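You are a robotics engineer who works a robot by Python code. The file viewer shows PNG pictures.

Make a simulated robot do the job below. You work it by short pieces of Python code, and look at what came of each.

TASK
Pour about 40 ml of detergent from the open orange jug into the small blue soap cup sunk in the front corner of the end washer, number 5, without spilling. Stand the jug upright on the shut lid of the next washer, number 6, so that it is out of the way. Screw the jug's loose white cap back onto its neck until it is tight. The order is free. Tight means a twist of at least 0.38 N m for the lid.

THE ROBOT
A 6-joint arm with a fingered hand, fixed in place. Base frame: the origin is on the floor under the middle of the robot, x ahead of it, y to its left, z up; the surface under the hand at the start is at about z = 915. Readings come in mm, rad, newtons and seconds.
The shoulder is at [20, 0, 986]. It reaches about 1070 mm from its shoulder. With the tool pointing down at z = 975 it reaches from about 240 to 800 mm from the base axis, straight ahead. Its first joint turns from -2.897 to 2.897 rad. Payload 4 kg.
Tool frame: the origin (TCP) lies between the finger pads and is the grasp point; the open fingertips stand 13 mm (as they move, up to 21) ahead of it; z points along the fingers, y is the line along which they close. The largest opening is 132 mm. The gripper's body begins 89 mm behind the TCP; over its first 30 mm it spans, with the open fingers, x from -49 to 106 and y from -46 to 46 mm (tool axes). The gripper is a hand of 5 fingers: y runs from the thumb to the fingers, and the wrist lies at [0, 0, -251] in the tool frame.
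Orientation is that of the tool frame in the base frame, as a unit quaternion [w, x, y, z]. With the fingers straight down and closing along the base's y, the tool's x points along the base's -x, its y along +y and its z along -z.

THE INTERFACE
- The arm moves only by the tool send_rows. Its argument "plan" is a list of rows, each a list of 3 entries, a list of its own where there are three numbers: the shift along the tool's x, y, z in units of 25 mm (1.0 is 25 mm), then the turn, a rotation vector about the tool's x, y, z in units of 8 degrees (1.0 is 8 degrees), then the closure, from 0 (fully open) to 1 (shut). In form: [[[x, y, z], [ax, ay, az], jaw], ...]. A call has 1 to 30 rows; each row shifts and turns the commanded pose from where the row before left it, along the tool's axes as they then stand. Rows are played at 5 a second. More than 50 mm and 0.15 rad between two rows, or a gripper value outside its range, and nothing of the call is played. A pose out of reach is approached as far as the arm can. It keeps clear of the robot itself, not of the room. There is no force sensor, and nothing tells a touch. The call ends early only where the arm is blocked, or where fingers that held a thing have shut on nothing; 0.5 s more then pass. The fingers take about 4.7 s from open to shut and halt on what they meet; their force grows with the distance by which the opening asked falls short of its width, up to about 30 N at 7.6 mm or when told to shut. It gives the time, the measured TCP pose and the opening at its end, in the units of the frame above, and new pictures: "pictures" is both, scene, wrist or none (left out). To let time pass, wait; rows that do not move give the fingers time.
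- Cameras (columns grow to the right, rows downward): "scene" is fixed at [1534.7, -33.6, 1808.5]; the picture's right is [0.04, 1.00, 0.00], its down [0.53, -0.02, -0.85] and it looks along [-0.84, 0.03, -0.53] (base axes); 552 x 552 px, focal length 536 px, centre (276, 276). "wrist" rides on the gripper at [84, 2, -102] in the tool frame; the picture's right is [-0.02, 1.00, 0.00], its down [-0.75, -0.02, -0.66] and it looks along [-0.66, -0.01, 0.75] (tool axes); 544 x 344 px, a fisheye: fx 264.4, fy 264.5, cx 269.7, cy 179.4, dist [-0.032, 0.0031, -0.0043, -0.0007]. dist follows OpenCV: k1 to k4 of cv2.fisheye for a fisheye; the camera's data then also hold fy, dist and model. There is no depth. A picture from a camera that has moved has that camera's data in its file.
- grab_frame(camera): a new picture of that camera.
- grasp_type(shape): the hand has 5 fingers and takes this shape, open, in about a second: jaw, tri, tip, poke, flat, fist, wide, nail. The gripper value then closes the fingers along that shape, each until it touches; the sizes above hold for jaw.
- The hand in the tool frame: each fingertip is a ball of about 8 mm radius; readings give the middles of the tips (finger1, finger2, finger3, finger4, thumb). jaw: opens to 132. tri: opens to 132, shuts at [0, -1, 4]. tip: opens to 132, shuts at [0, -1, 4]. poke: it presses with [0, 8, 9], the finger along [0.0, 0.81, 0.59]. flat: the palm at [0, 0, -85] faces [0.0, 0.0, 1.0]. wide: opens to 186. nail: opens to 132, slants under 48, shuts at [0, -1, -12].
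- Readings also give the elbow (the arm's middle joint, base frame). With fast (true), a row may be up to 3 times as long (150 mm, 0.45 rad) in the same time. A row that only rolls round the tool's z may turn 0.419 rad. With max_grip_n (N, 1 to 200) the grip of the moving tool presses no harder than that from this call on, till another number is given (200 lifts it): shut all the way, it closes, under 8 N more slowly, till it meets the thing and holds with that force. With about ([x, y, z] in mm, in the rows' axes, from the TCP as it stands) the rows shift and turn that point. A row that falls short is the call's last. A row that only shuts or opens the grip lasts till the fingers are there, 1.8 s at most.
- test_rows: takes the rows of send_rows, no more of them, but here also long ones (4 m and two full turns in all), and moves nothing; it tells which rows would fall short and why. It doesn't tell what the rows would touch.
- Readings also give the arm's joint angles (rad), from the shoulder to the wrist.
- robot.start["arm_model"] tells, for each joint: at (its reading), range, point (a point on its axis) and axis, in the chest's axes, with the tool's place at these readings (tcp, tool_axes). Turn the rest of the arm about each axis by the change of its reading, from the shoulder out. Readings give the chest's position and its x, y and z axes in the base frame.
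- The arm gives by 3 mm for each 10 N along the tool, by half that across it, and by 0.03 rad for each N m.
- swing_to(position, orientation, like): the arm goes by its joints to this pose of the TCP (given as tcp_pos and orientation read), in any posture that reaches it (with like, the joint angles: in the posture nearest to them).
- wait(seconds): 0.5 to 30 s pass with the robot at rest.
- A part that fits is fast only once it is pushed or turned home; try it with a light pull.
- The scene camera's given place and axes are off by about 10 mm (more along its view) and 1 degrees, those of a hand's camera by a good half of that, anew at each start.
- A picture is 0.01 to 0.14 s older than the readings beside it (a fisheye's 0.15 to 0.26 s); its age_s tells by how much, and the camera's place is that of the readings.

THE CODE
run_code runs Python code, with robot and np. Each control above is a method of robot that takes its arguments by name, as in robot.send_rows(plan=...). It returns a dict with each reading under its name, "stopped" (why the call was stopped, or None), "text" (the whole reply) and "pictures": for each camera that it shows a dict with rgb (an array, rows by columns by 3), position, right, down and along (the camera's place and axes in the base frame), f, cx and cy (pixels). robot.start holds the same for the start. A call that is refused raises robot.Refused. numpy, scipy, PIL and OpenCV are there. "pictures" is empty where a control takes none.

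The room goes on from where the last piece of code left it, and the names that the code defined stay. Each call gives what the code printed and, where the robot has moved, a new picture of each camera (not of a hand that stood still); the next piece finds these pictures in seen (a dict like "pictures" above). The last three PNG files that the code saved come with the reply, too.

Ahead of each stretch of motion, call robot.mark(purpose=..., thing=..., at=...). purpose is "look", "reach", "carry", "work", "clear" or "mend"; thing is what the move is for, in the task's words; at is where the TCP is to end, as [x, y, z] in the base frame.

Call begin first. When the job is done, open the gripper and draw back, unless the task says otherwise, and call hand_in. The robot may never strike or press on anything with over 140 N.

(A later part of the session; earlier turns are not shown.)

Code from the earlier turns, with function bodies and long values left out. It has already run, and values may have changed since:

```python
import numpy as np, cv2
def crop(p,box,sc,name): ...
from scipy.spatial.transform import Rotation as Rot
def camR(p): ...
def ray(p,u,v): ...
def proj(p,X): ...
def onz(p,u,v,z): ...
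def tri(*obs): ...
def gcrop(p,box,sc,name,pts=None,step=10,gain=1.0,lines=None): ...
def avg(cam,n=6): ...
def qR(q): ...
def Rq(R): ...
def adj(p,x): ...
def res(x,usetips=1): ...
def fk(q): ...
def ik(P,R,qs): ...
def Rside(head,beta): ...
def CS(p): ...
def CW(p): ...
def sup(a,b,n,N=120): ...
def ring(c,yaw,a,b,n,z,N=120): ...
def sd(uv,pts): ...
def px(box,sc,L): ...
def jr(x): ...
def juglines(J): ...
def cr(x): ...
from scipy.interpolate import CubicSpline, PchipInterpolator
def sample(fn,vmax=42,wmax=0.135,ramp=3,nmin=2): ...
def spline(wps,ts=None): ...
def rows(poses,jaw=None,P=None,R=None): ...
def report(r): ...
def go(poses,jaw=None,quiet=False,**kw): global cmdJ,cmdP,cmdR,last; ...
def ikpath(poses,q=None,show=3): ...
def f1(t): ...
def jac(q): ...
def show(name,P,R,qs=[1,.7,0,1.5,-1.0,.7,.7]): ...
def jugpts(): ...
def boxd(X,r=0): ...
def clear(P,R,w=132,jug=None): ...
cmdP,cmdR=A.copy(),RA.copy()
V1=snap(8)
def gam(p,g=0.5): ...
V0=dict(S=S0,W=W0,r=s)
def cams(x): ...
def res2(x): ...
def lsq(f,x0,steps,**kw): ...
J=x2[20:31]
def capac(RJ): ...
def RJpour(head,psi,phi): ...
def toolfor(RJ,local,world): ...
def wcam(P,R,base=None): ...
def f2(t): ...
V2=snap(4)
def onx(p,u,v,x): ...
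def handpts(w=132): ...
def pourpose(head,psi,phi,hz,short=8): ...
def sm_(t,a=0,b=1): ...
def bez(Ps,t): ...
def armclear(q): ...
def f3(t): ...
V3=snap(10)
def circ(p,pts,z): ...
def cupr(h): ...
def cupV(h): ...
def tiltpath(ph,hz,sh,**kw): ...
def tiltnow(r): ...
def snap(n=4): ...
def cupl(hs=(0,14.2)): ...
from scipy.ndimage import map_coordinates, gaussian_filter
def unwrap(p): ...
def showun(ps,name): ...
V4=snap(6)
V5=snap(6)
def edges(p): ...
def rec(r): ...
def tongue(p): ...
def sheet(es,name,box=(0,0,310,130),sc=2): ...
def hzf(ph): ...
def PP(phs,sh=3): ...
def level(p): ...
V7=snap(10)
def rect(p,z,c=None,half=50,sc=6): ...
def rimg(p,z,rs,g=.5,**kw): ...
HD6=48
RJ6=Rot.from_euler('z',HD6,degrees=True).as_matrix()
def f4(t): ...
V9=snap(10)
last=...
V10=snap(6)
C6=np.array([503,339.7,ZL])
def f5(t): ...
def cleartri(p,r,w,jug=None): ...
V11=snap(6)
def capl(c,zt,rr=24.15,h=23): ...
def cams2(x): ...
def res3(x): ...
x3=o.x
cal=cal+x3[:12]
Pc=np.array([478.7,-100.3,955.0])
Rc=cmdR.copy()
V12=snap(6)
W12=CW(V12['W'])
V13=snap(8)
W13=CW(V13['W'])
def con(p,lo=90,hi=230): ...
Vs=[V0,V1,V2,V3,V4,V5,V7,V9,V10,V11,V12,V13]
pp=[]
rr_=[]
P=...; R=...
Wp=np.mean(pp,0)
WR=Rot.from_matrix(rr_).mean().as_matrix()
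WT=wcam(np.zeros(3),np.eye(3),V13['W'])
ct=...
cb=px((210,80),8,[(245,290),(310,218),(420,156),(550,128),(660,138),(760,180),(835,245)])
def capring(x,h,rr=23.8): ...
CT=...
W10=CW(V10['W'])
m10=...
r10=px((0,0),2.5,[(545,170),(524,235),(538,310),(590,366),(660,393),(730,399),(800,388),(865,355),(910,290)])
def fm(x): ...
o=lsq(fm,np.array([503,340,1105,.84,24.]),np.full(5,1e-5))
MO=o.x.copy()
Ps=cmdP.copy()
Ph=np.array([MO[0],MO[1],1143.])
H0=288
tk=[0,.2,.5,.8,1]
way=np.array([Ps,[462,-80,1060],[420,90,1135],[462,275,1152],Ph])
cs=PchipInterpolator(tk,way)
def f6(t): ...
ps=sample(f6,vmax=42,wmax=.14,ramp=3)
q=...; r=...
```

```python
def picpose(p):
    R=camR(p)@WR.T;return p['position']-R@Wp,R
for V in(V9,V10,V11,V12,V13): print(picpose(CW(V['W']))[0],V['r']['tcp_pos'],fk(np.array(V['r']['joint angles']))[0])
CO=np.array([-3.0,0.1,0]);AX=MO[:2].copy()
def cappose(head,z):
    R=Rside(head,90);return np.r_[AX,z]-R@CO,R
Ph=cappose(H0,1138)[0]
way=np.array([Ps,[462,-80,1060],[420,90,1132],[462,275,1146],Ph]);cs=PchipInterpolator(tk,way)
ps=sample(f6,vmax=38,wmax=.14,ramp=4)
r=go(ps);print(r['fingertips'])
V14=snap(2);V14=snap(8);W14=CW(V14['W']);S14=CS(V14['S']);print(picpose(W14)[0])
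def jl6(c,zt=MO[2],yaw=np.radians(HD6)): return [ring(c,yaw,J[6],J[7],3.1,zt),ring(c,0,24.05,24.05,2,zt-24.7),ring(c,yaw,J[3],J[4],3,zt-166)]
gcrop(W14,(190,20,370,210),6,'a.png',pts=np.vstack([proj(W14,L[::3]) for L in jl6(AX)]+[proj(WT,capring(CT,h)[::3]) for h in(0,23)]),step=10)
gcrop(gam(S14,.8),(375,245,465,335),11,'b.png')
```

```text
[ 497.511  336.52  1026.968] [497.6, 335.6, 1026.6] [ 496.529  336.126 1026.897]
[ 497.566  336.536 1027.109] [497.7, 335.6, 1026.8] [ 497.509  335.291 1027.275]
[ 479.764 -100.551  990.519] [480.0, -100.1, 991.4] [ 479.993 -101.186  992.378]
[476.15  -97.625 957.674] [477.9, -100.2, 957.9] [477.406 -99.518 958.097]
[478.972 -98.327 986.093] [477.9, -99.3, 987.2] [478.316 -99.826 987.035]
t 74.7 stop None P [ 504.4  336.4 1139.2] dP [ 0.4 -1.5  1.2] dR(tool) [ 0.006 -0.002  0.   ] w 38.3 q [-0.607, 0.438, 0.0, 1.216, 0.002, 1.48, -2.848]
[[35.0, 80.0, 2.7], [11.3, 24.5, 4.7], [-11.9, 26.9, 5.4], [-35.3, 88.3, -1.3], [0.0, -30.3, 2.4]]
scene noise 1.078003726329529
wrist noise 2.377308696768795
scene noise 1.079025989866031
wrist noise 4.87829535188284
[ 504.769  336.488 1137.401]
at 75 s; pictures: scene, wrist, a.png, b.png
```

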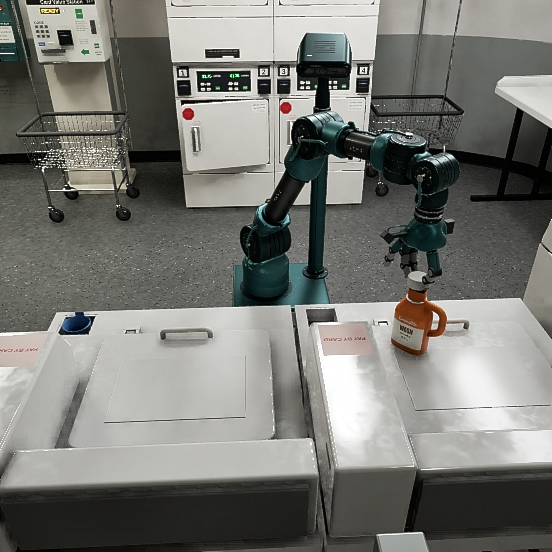

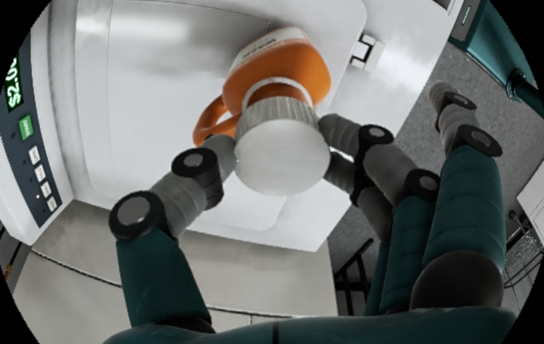

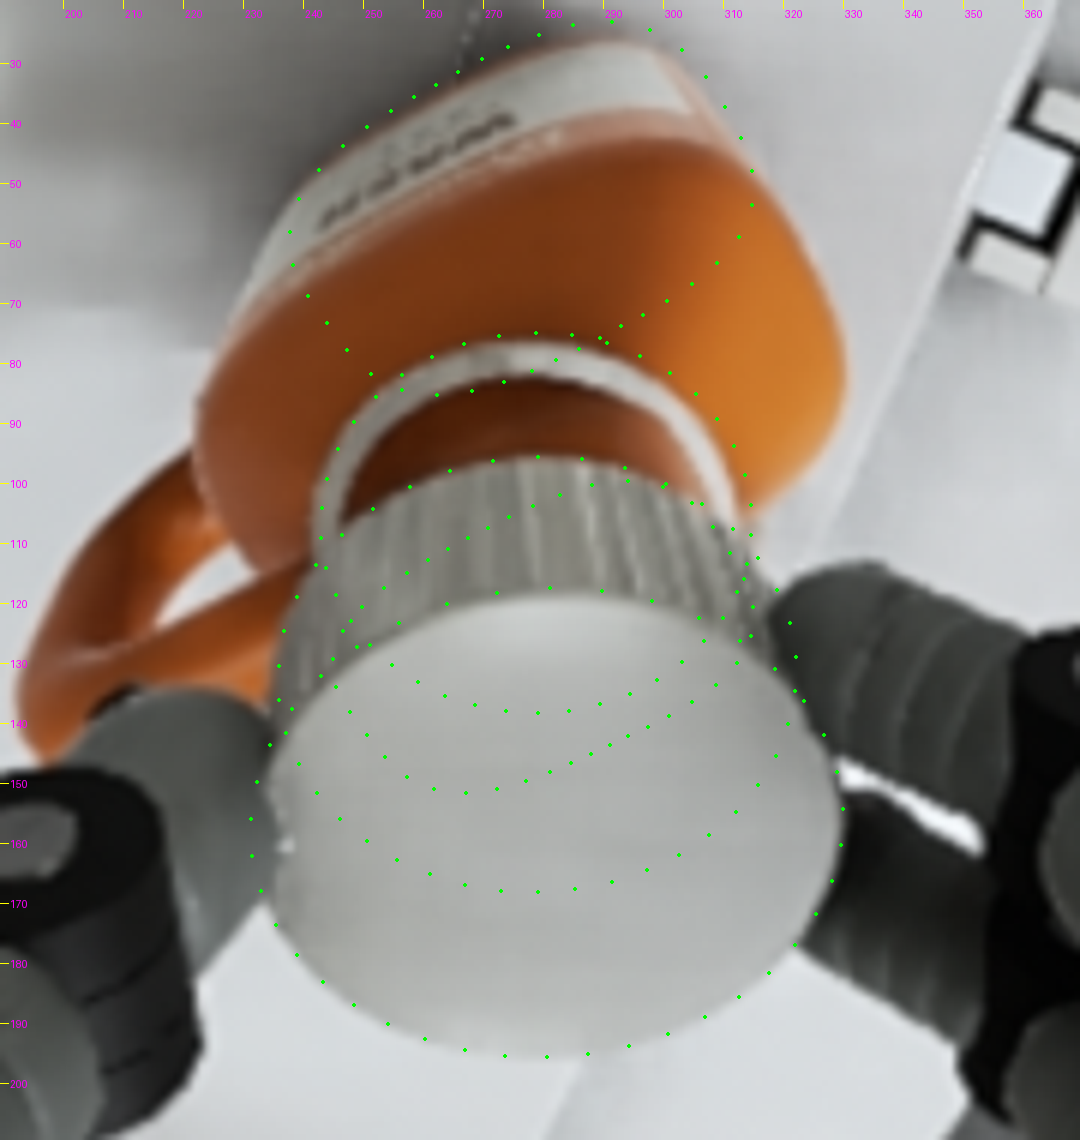

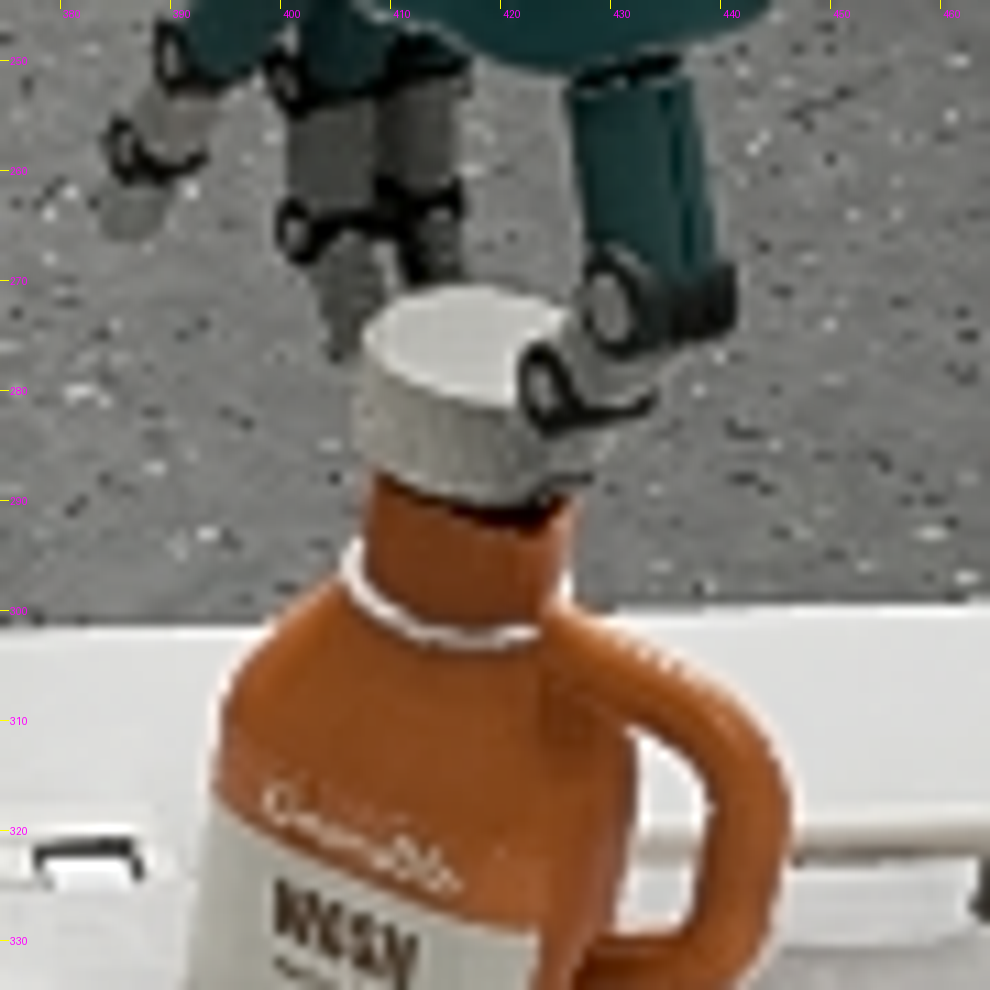

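```python
rg=px((190,20),6,[(311,520),(325,447),(370,390),(440,354),(530,339),(620,359),(688,410),(728,475),(740,520)])
for z in(56,58,60,62): print(z,circ(WT,rg,z))
cS=px((375,245),11,[(362,335),(385,303),(440,284),(500,285),(560,305),(352,420),(365,465),(420,495),(490,510),(600,470)])
rS=px((375,245),11,[(350,545),(340,572),(360,612),(410,638),(480,648),(535,638),(574,585)])
R=qR(last['orientation']);P=(np.array(last['tcp_pos'])+cmdP)/2
def fs(x): return sd(proj(S14,P+np.r_[x[0],x[1],0]+np.r_[capring(CT,0),capring(CT,23)]@R.T),cS)
o=lsq(fs,np.zeros(2),[1e-4]*2);print('cap seen at',(P+R@CT[:3])[:2]+o.x,o.x,o.fun.std())
def fs2(x): return sd(proj(S14,np.r_[ring(x,0,24,24,2,1079.4),ring(x,0,24,24,2,1081.4)]),rS)
o=lsq(fs2,AX.copy(),[1e-4]*2);print('ring seen at',o.x,o.fun.std())
print(CT[:3]+Rot.from_rotvec([CT[3],CT[4],0]).apply([0,0,23]))
```

```text
56 (array([-4.561, -0.941, 23.907]), np.float64(0.26236606706806975))
58 (array([-5.565, -0.914, 24.209]), np.float64(0.2656818553590814))
60 (array([-6.568, -0.887, 24.511]), np.float64(0.2689976436500949))
62 (array([-7.572, -0.86 , 24.813]), np.float64(0.27231343194110524))
cap seen at [505.343 340.635] [2.229 0.74 ] 0.30291713313914026
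ring seen at [503.548 343.348] 0.16021174452706402
[-2.728 -0.075 20.717]
at 75 s; pictures: none, as the robot has not moved
```

```python
AX=AX+[-0.3,2.3]
r=go([cappose(H0,z) for z in(1135,1131,1128,1125,1122,1119,1117)]);print(r['fingertips'])
def look(box=(190,20,370,210)):
    global Vn,Wn,Sn
    snap(2);Vn=snap(4);Wn=CW(Vn['W']);Sn=CS(Vn['S'])
    gcrop(Wn,box,5,'a.png',pts=np.vstack([proj(WT,capring(CT,h)[::3]) for h in(0,23)]),step=10)
    gcrop(gam(Sn,.8),(370,255,470,365),9,'b.png',pts=np.vstack([proj(Sn,L[::4]) for L in jl6(np.array([503.5,343.3]))[1:]]))
def avg(cam,n=6):
    ps=[robot.grab_frame(camera=cam)['pictures'][cam] for i in range(n)]
    p=dict(ps[-1]); p['rgb']=np.mean([q['rgb'].astype(float) for q in ps],0).round().astype(np.uint8);return p
look()
```

```text
t 76.4 stop None P [ 503.6  339.3 1119.2] dP [-0.1 -0.9  2.2] dR(tool) [ 0.006 -0.002  0.   ] w 38.8 q [-0.613, 0.442, 0.0, 1.269, 0.003, 1.428, -2.843]
[[35.0, 80.0, 2.7], [11.3, 24.5, 4.7], [-11.9, 26.9, 5.4], [-35.3, 88.3, -1.3], [0.0, -30.3, 2.4]]
at 76 s; pictures: scene, wrist, a.png, b.png
```

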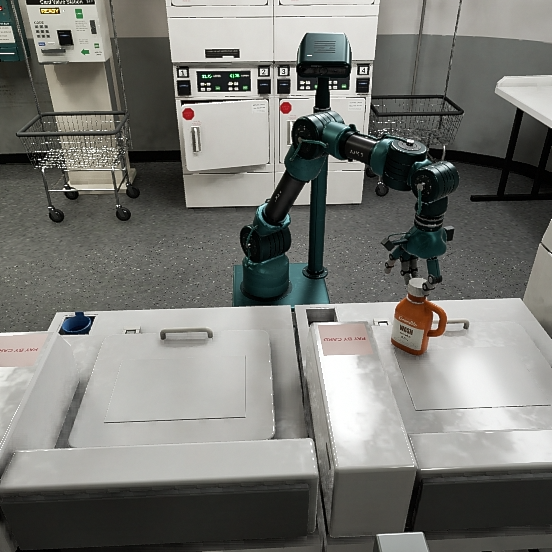

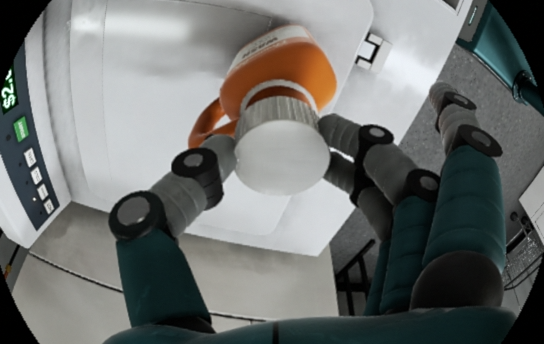

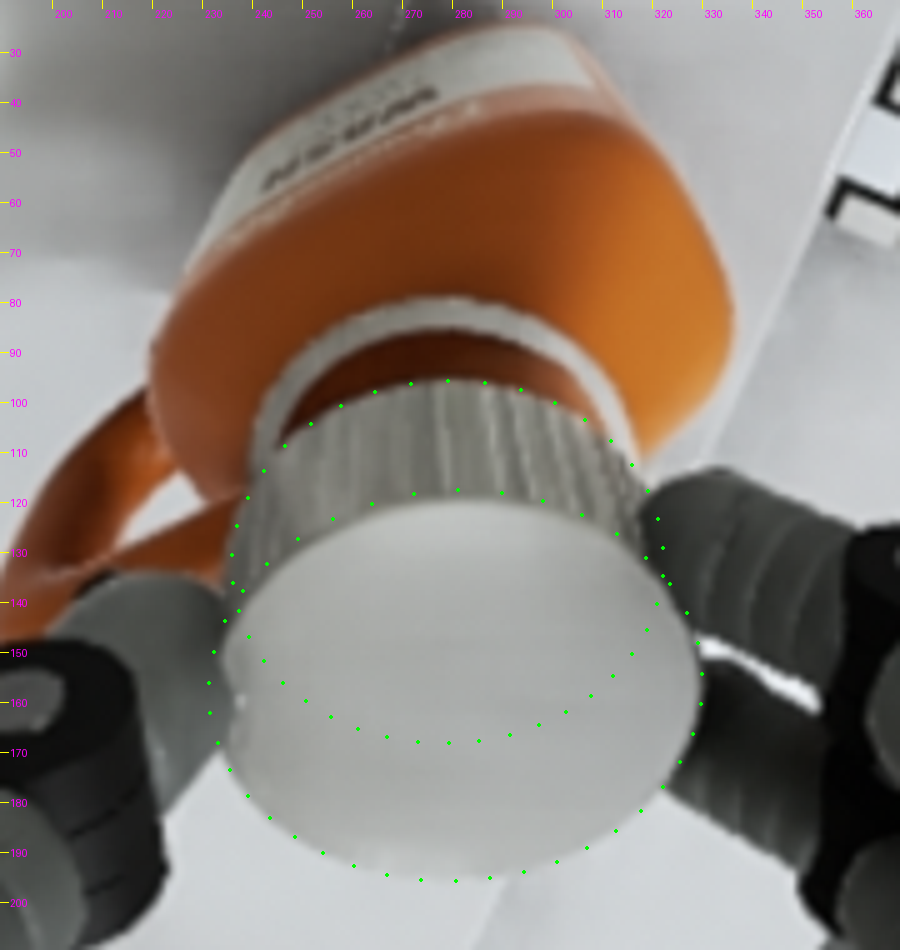

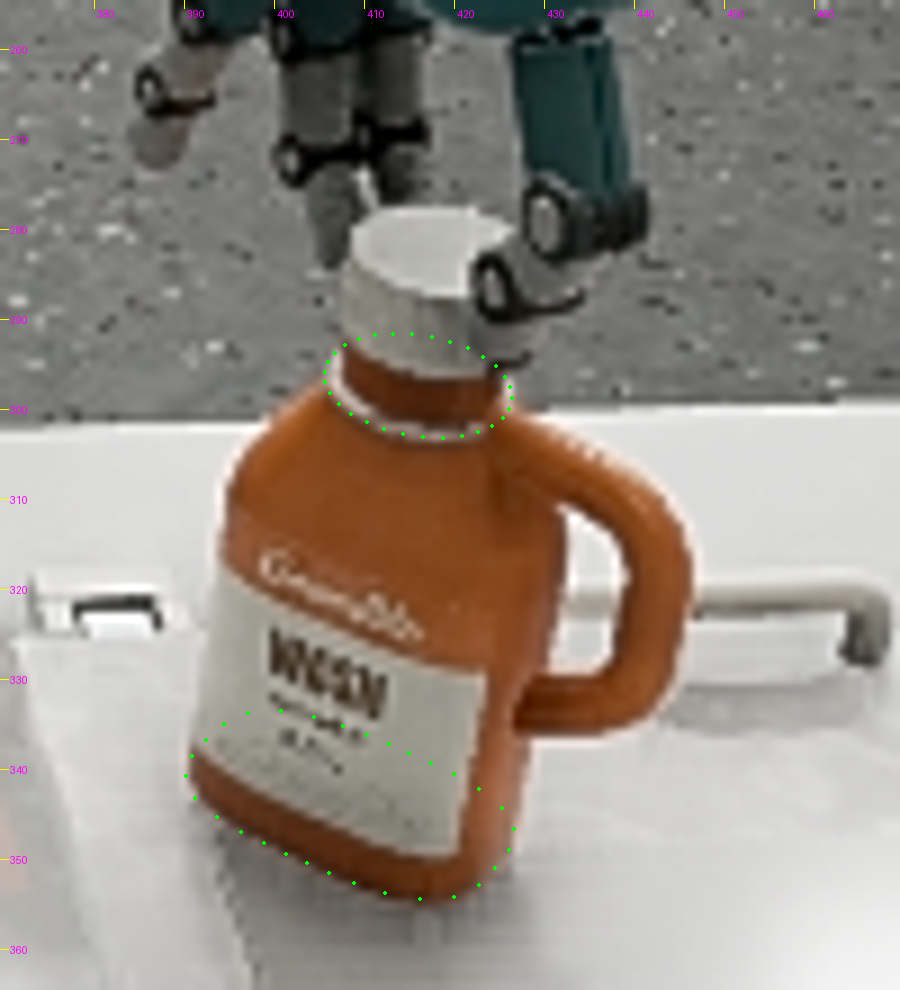

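```python
gcrop(con(Wn,40,210),(215,70,345,205),8,'a.png');gcrop(con(W14,40,210),(215,70,345,205),8,'b.png')
rg=px((190,20),5,[(252,440),(263,390),(305,340),(370,305),(440,294),(520,309),(585,352),(625,410),(640,460)])
for z in(36,38,40,42): print(z,circ(WT,rg,z))
```

```text
36 (array([ 1.824, -0.517, 23.092]), np.float64(0.28022398944002724))
38 (array([ 0.767, -0.481, 23.426]), np.float64(0.284277786325419))
40 (array([-0.289, -0.444, 23.76 ]), np.float64(0.28833158321081126))
42 (array([-1.346, -0.407, 24.094]), np.float64(0.29238538009620474))
at 76 s; pictures: a.png, b.png
```

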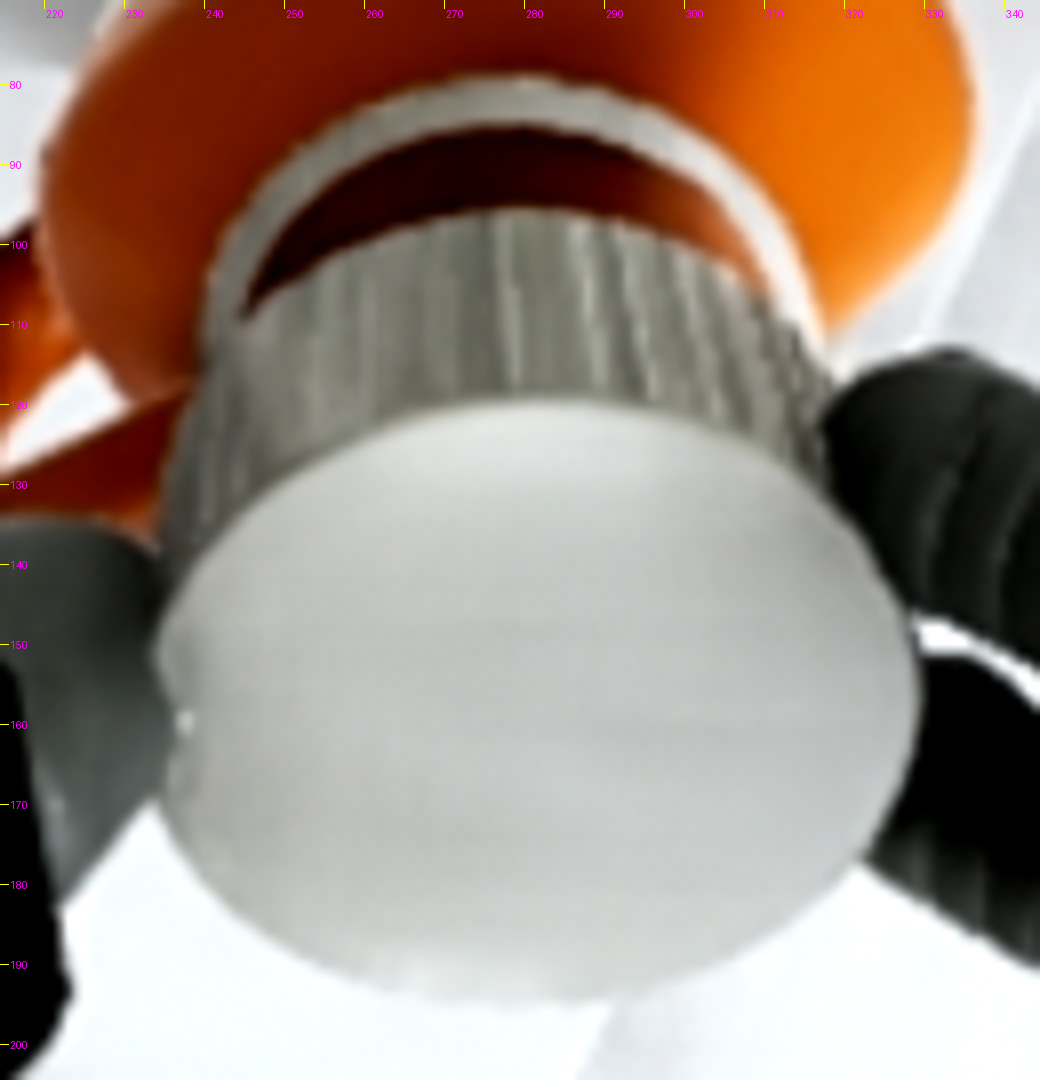

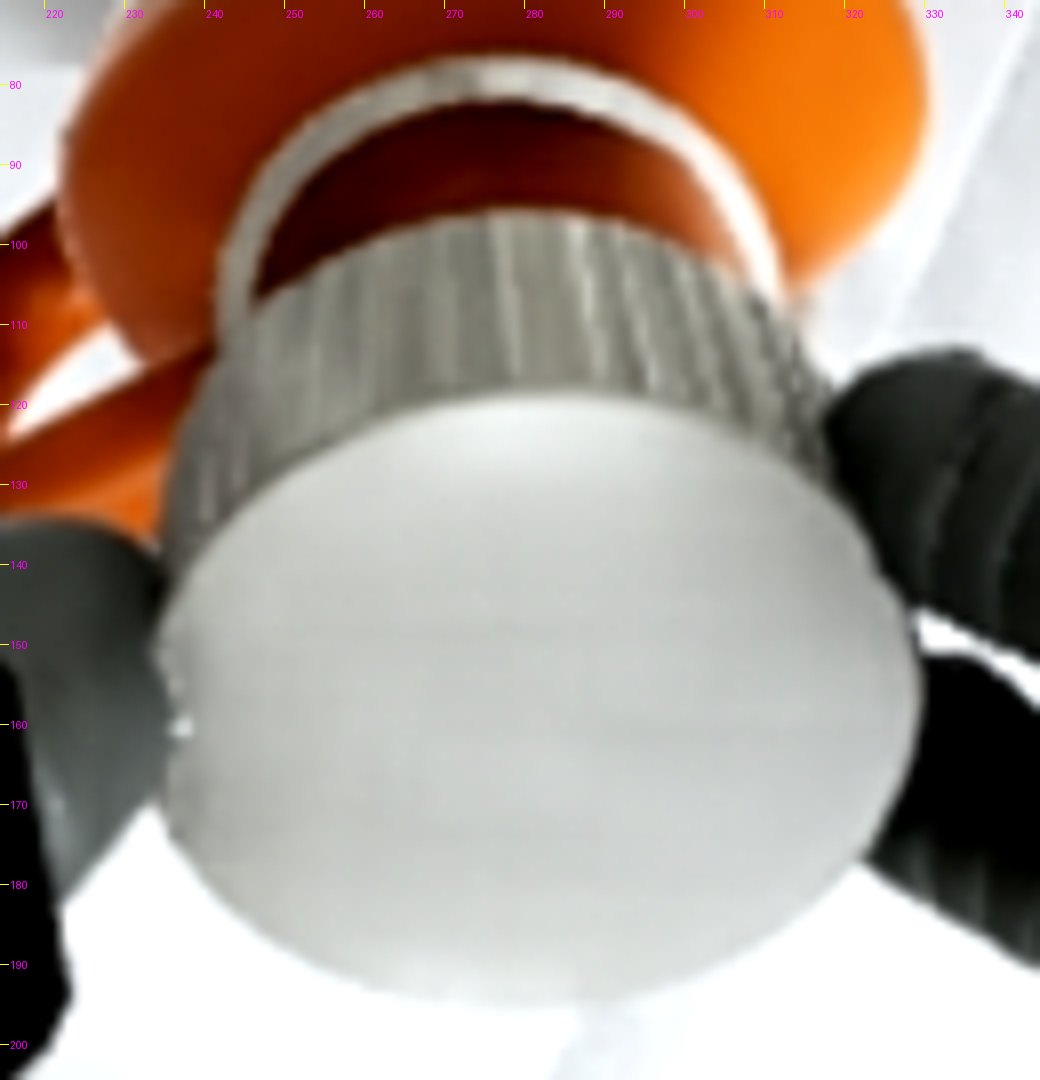

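```python
last=robot.wait(seconds=0.5);report(last)
look();gcrop(con(Wn,40,210),(215,70,345,205),8,'a.png')
def ringfit(p,z,r0=24.05):
    # outer edge of white ring against orange, radial scans in tool frame
    pts=[]
    for a in np.radians(np.arange(-66,67,6)):
        rs=np.arange(16,34,.05);X=np.c_[-1.5+rs*np.cos(a),rs*np.sin(a),np.full(len(rs),z)];uv=proj(WT,X)
        b=gaussian_filter(map_coordinates(p['rgb'][...,2].astype(float),[uv[:,1],uv[:,0]],order=1),4)
        g=np.gradient(b);thr=(b[-40:].mean()+b.max())*.4;k=np.where(b>max(thr,b[-40:].mean()+25))[0]
        if len(k): k=k[-1];lo=max(k-20,0);k=lo+np.argmin(g[lo:k+20]);pts.append(uv[k])
    return circ(WT,pts,z)
for z in(36,38,40): print(z,ringfit(Wn,z))
print('hover',ringfit(W14,58))
```

```text
t 76.9 stop None P [ 503.5  339.2 1119.1] dP [-0.2 -1.   2.1] dR(tool) [ 0.006 -0.002  0.   ] w 38.8 q [-0.613, 0.44, 0.0, 1.271, 0.0, 1.426, -2.841]
36 (array([-1.061, -0.525, 23.854]), np.float64(0.14828142676421724))
38 (array([-2.083, -0.532, 24.104]), np.float64(0.13664680345153057))
40 (array([-3.312, -0.483, 24.572]), np.float64(0.1449650226352891))
hover (array([-5.917, -0.724, 24.146]), np.float64(0.13387692784161073))
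at 77 s; pictures: scene, wrist, b.png, a.png
```

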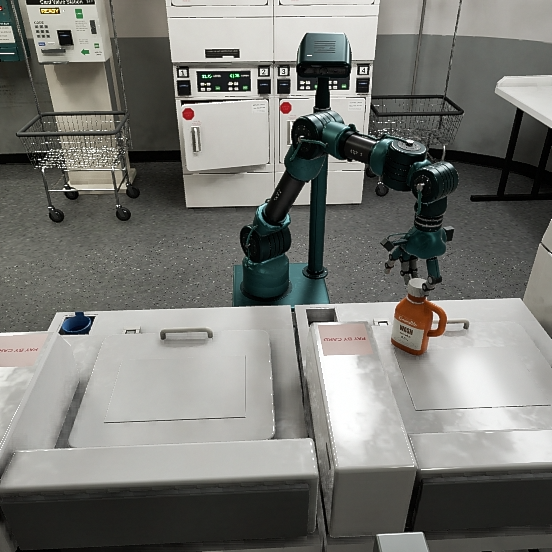

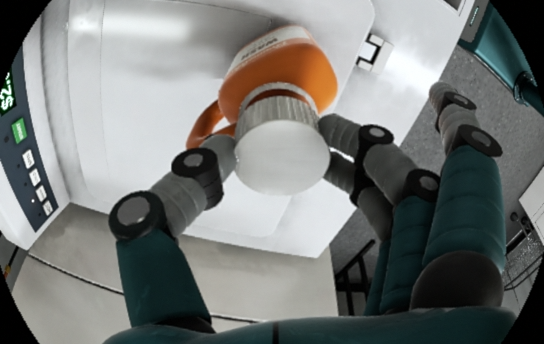

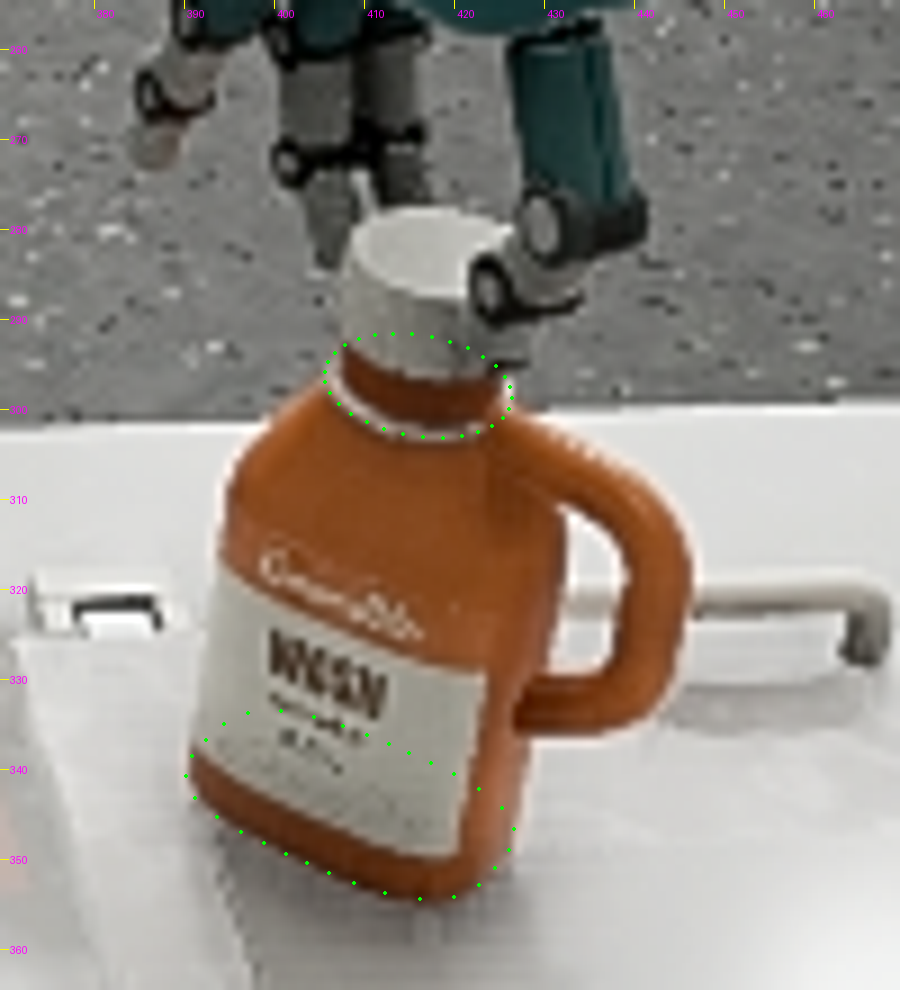

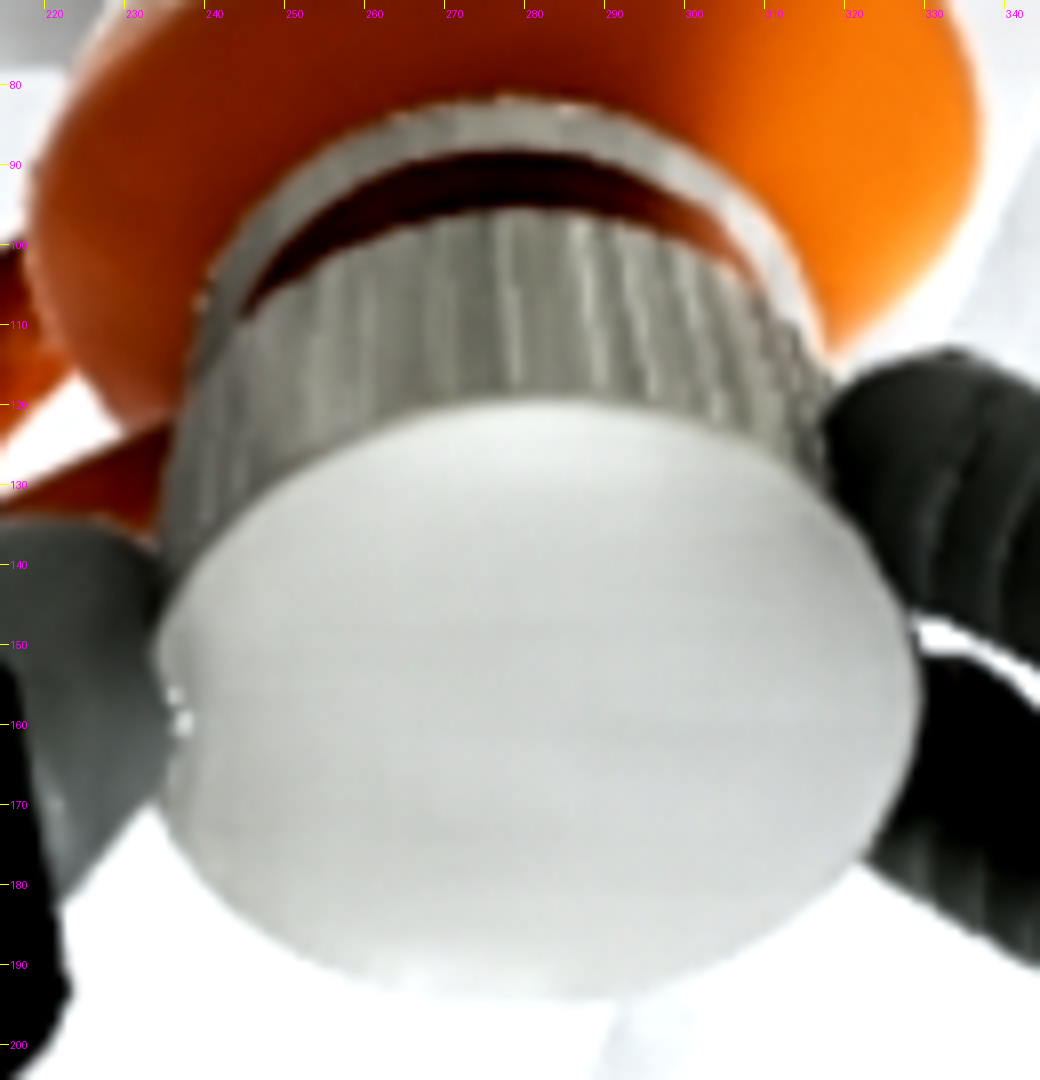

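```python
robot.mark(purpose='work',thing='screw the white cap onto the jug',at=cappose(H0,1105)[0].round().tolist())
r=go([cappose(H0,z) for z in(1115,1113,1111,1109,1109,1109)]);print(r['fingertips'])
look();gcrop(con(Wn,40,210),(215,70,345,205),8,'a.png')
```

```text
t 78.1 stop None P [ 502.1  340.3 1111.5] dP [-1.6  0.1  2.5] dR(tool) [ 0.008 -0.003  0.003] w 38.8 q [-0.613, 0.438, 0.0, 1.293, 0.0, 1.401, -2.84]
[[35.0, 80.0, 2.7], [11.3, 24.5, 4.7], [-11.9, 26.9, 5.4], [-35.3, 88.3, -1.3], [0.0, -30.3, 2.4]]
at 78 s; pictures: scene, wrist, b.png, a.png
```

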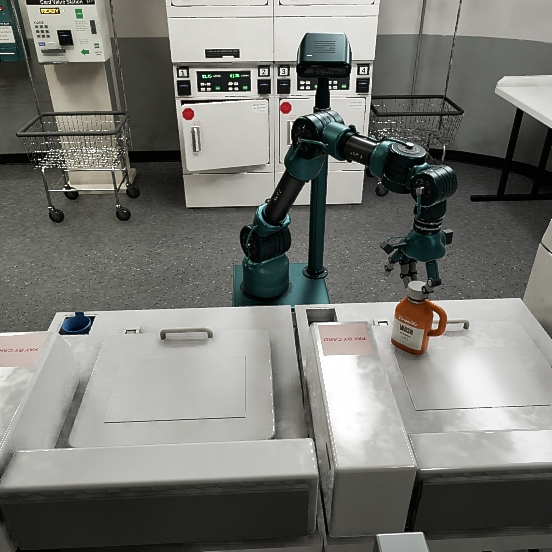

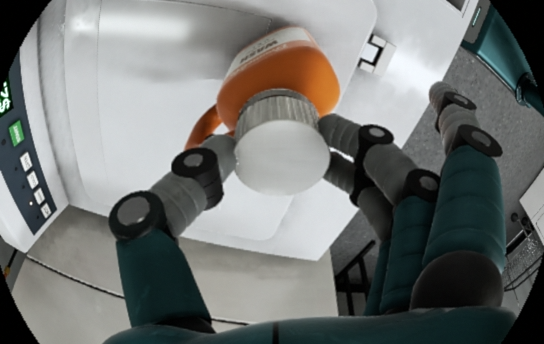

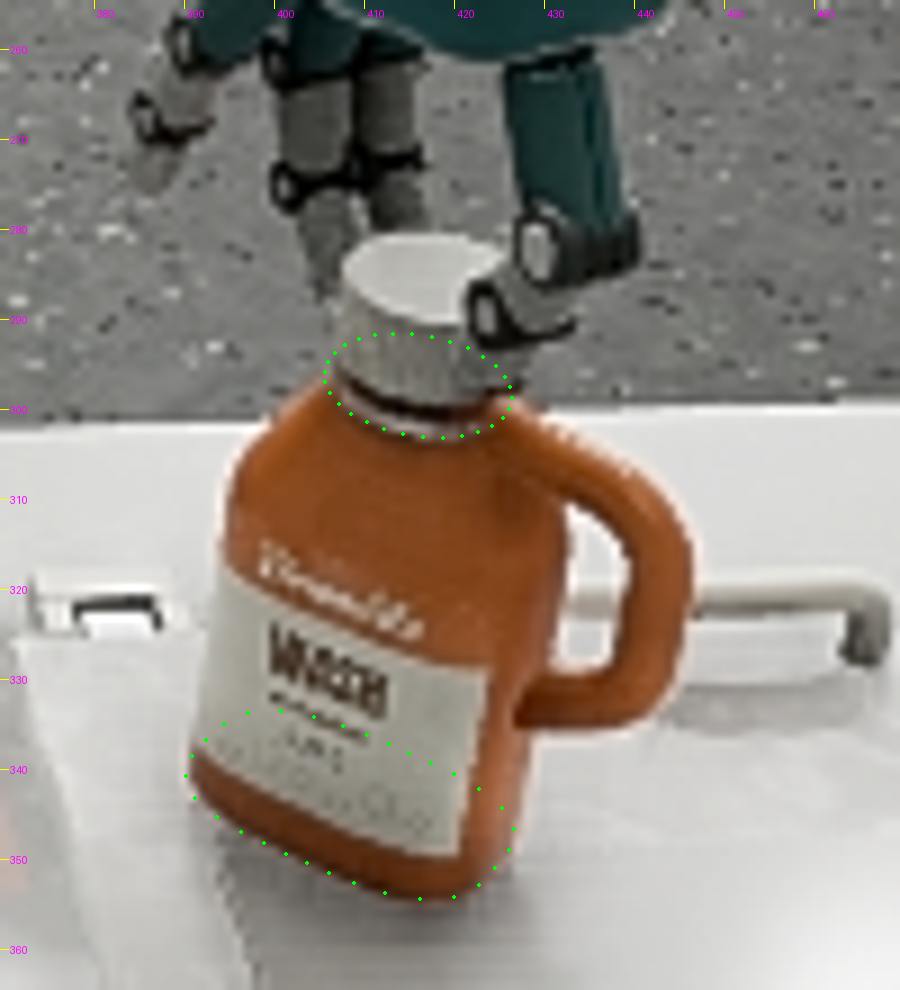

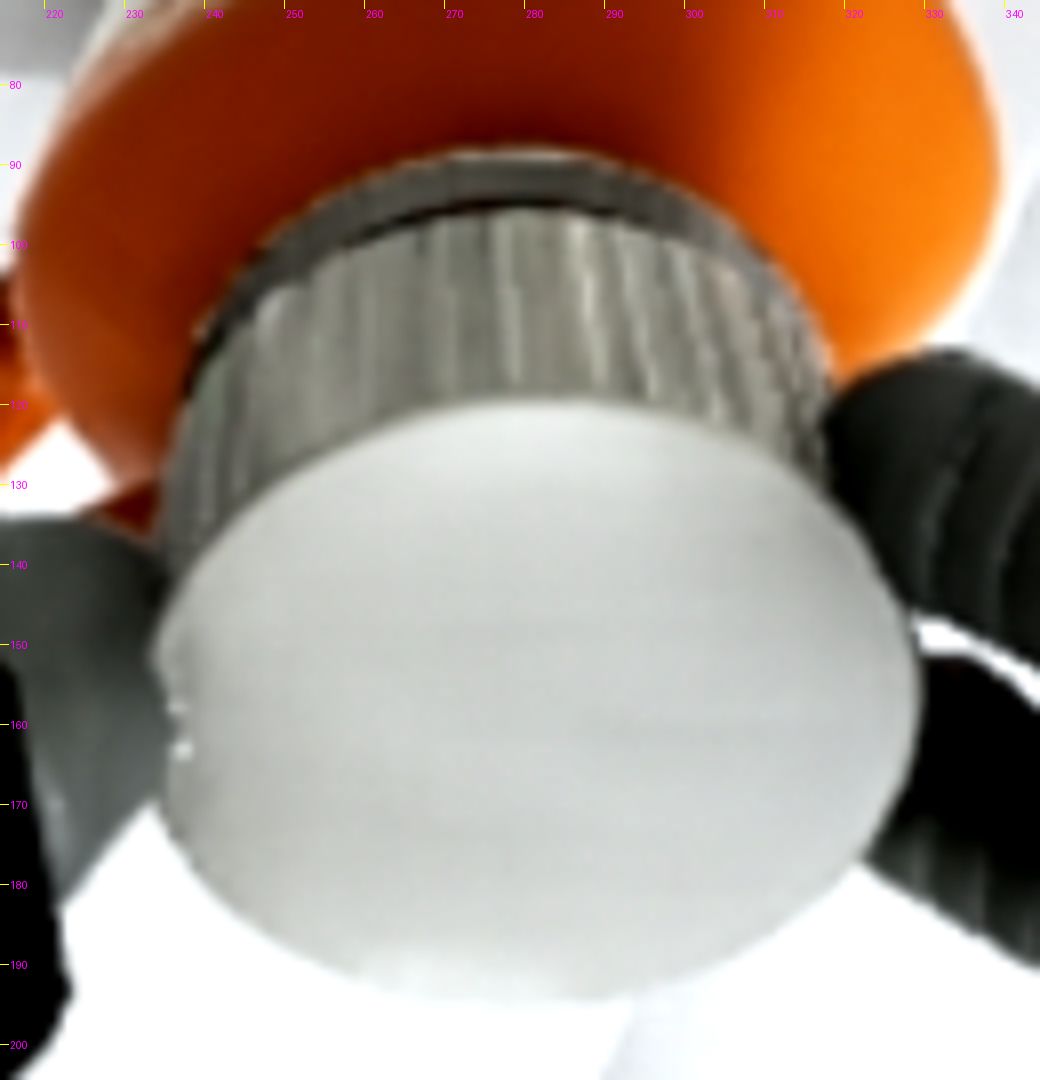

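```python
r=go([cappose(H0,z) for z in(1107,1105,1103.5,1102.5,1102.5,1102.5)]);print(r['fingertips'])
look();gcrop(con(Wn,40,210),(215,70,345,205),8,'a.png')
```

```text
t 79.4 stop None P [ 502.4  339.8 1111.5] dP [-1.3 -0.4  9. ] dR(tool) [ 0.005 -0.004  0.003] w 38.9 q [-0.611, 0.44, 0.0, 1.297, -0.009, 1.398, -2.833]
[[35.0, 80.0, 2.7], [12.6, 24.2, 4.0], [-11.9, 26.9, 5.4], [-35.3, 88.3, -1.3], [0.0, -30.3, 2.4]]
at 79 s; pictures: scene, wrist, b.png, a.png
```

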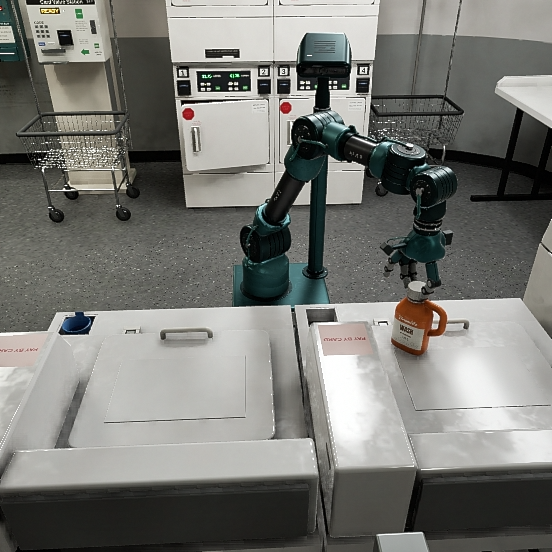

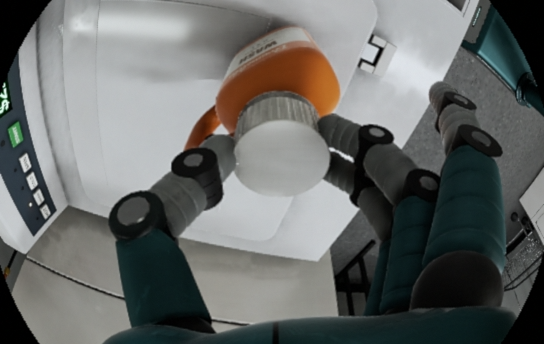

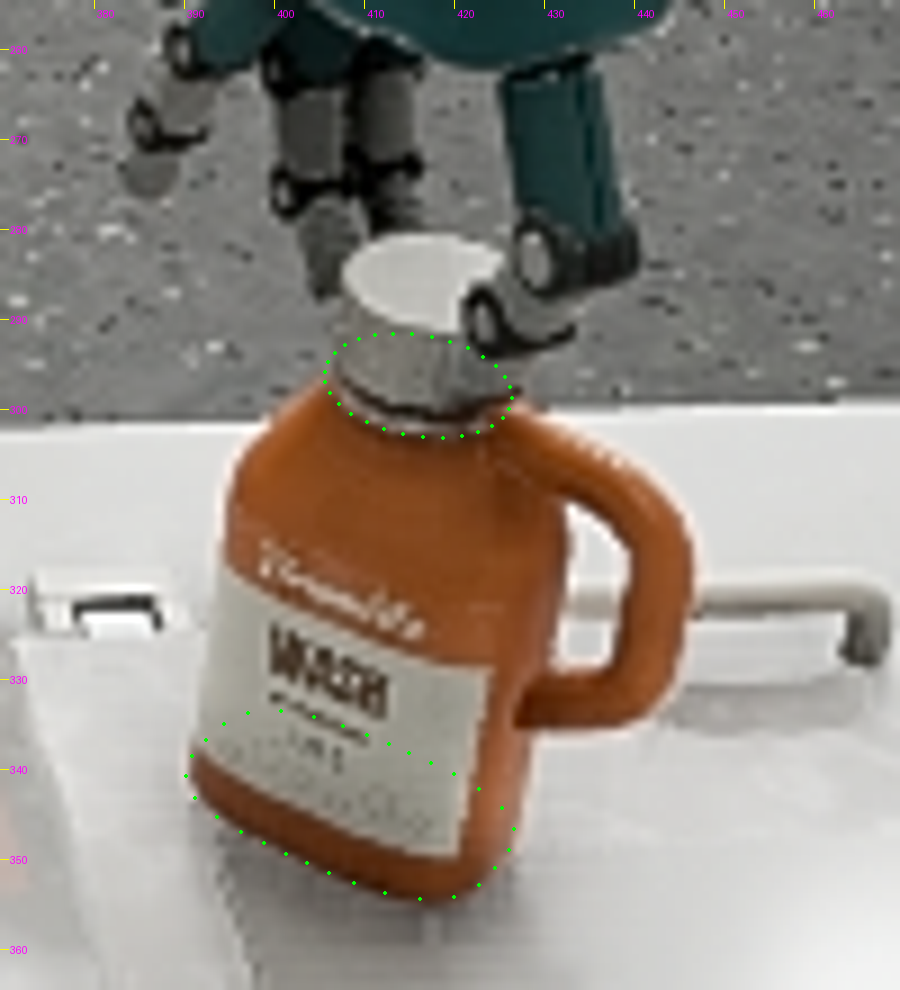

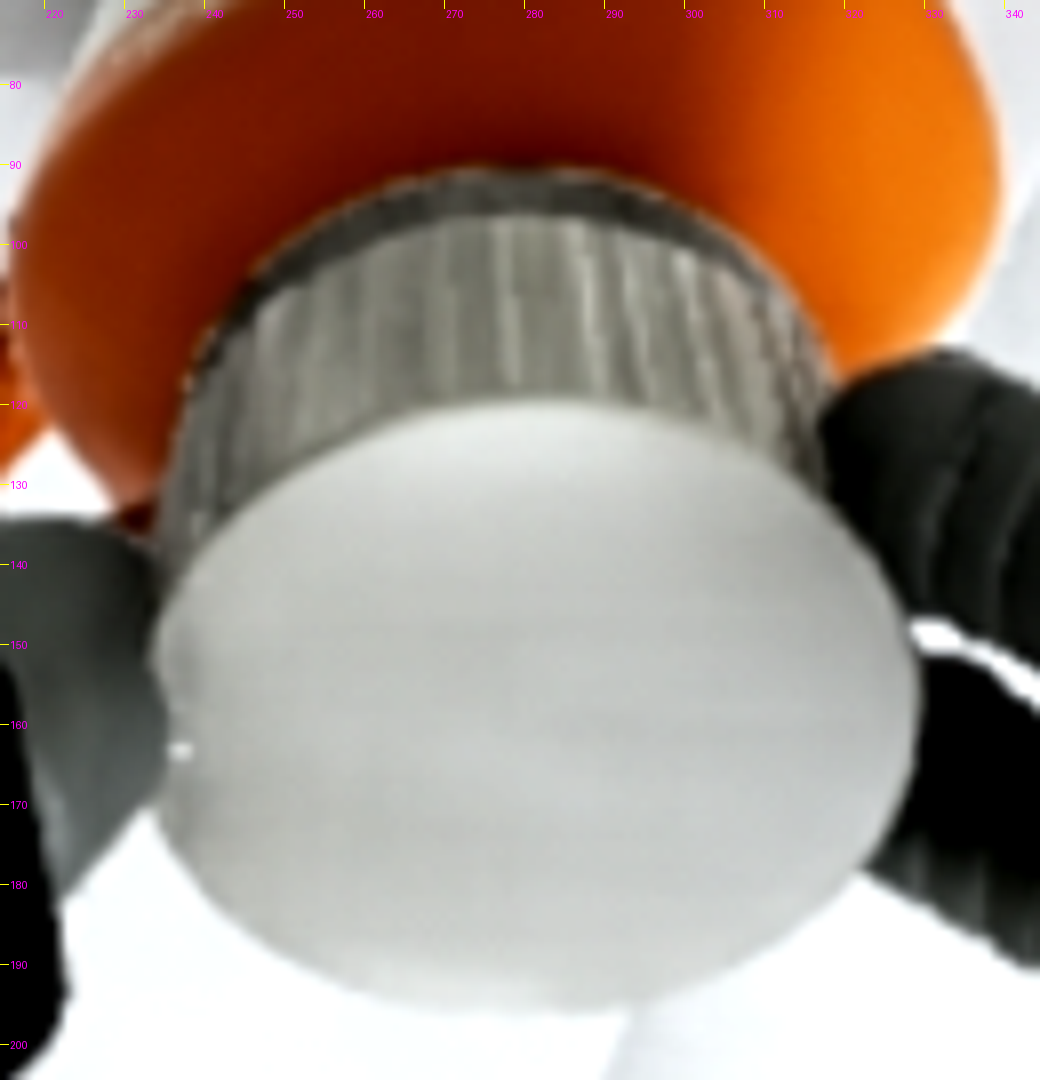

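```python
HC,ZC=H0,1102.5
def turn(deg,dz=0,step=8.3,tail=2,**kw):
    global HC,ZC
    n=int(np.ceil(abs(deg)/step))
    ps=[cappose(HC-deg*k/n,ZC+dz*k/n) for k in range(1,n+1)]
    r=go(ps+ps[-1:]*tail,**kw);HC-=deg;ZC+=dz;return r
r=turn(132,-1);print(r['fingertips'])
look((150,10,410,230))
```

```text
t 83.1 stop None P [ 500.8  343.8 1107.9] dP [ 0.9 -0.3  6.4] dR(tool) [-0.006 -0.007  0.002] w 38.9 q [-0.625, 0.436, 0.0, 1.307, 0.014, 1.389, -0.539]
[[34.6, 78.7, 3.4], [11.8, 23.9, 5.2], [-11.9, 26.9, 5.4], [-35.3, 88.3, -1.3], [0.0, -30.3, 2.4]]
at 83 s; pictures: scene, wrist, a.png, b.png
```

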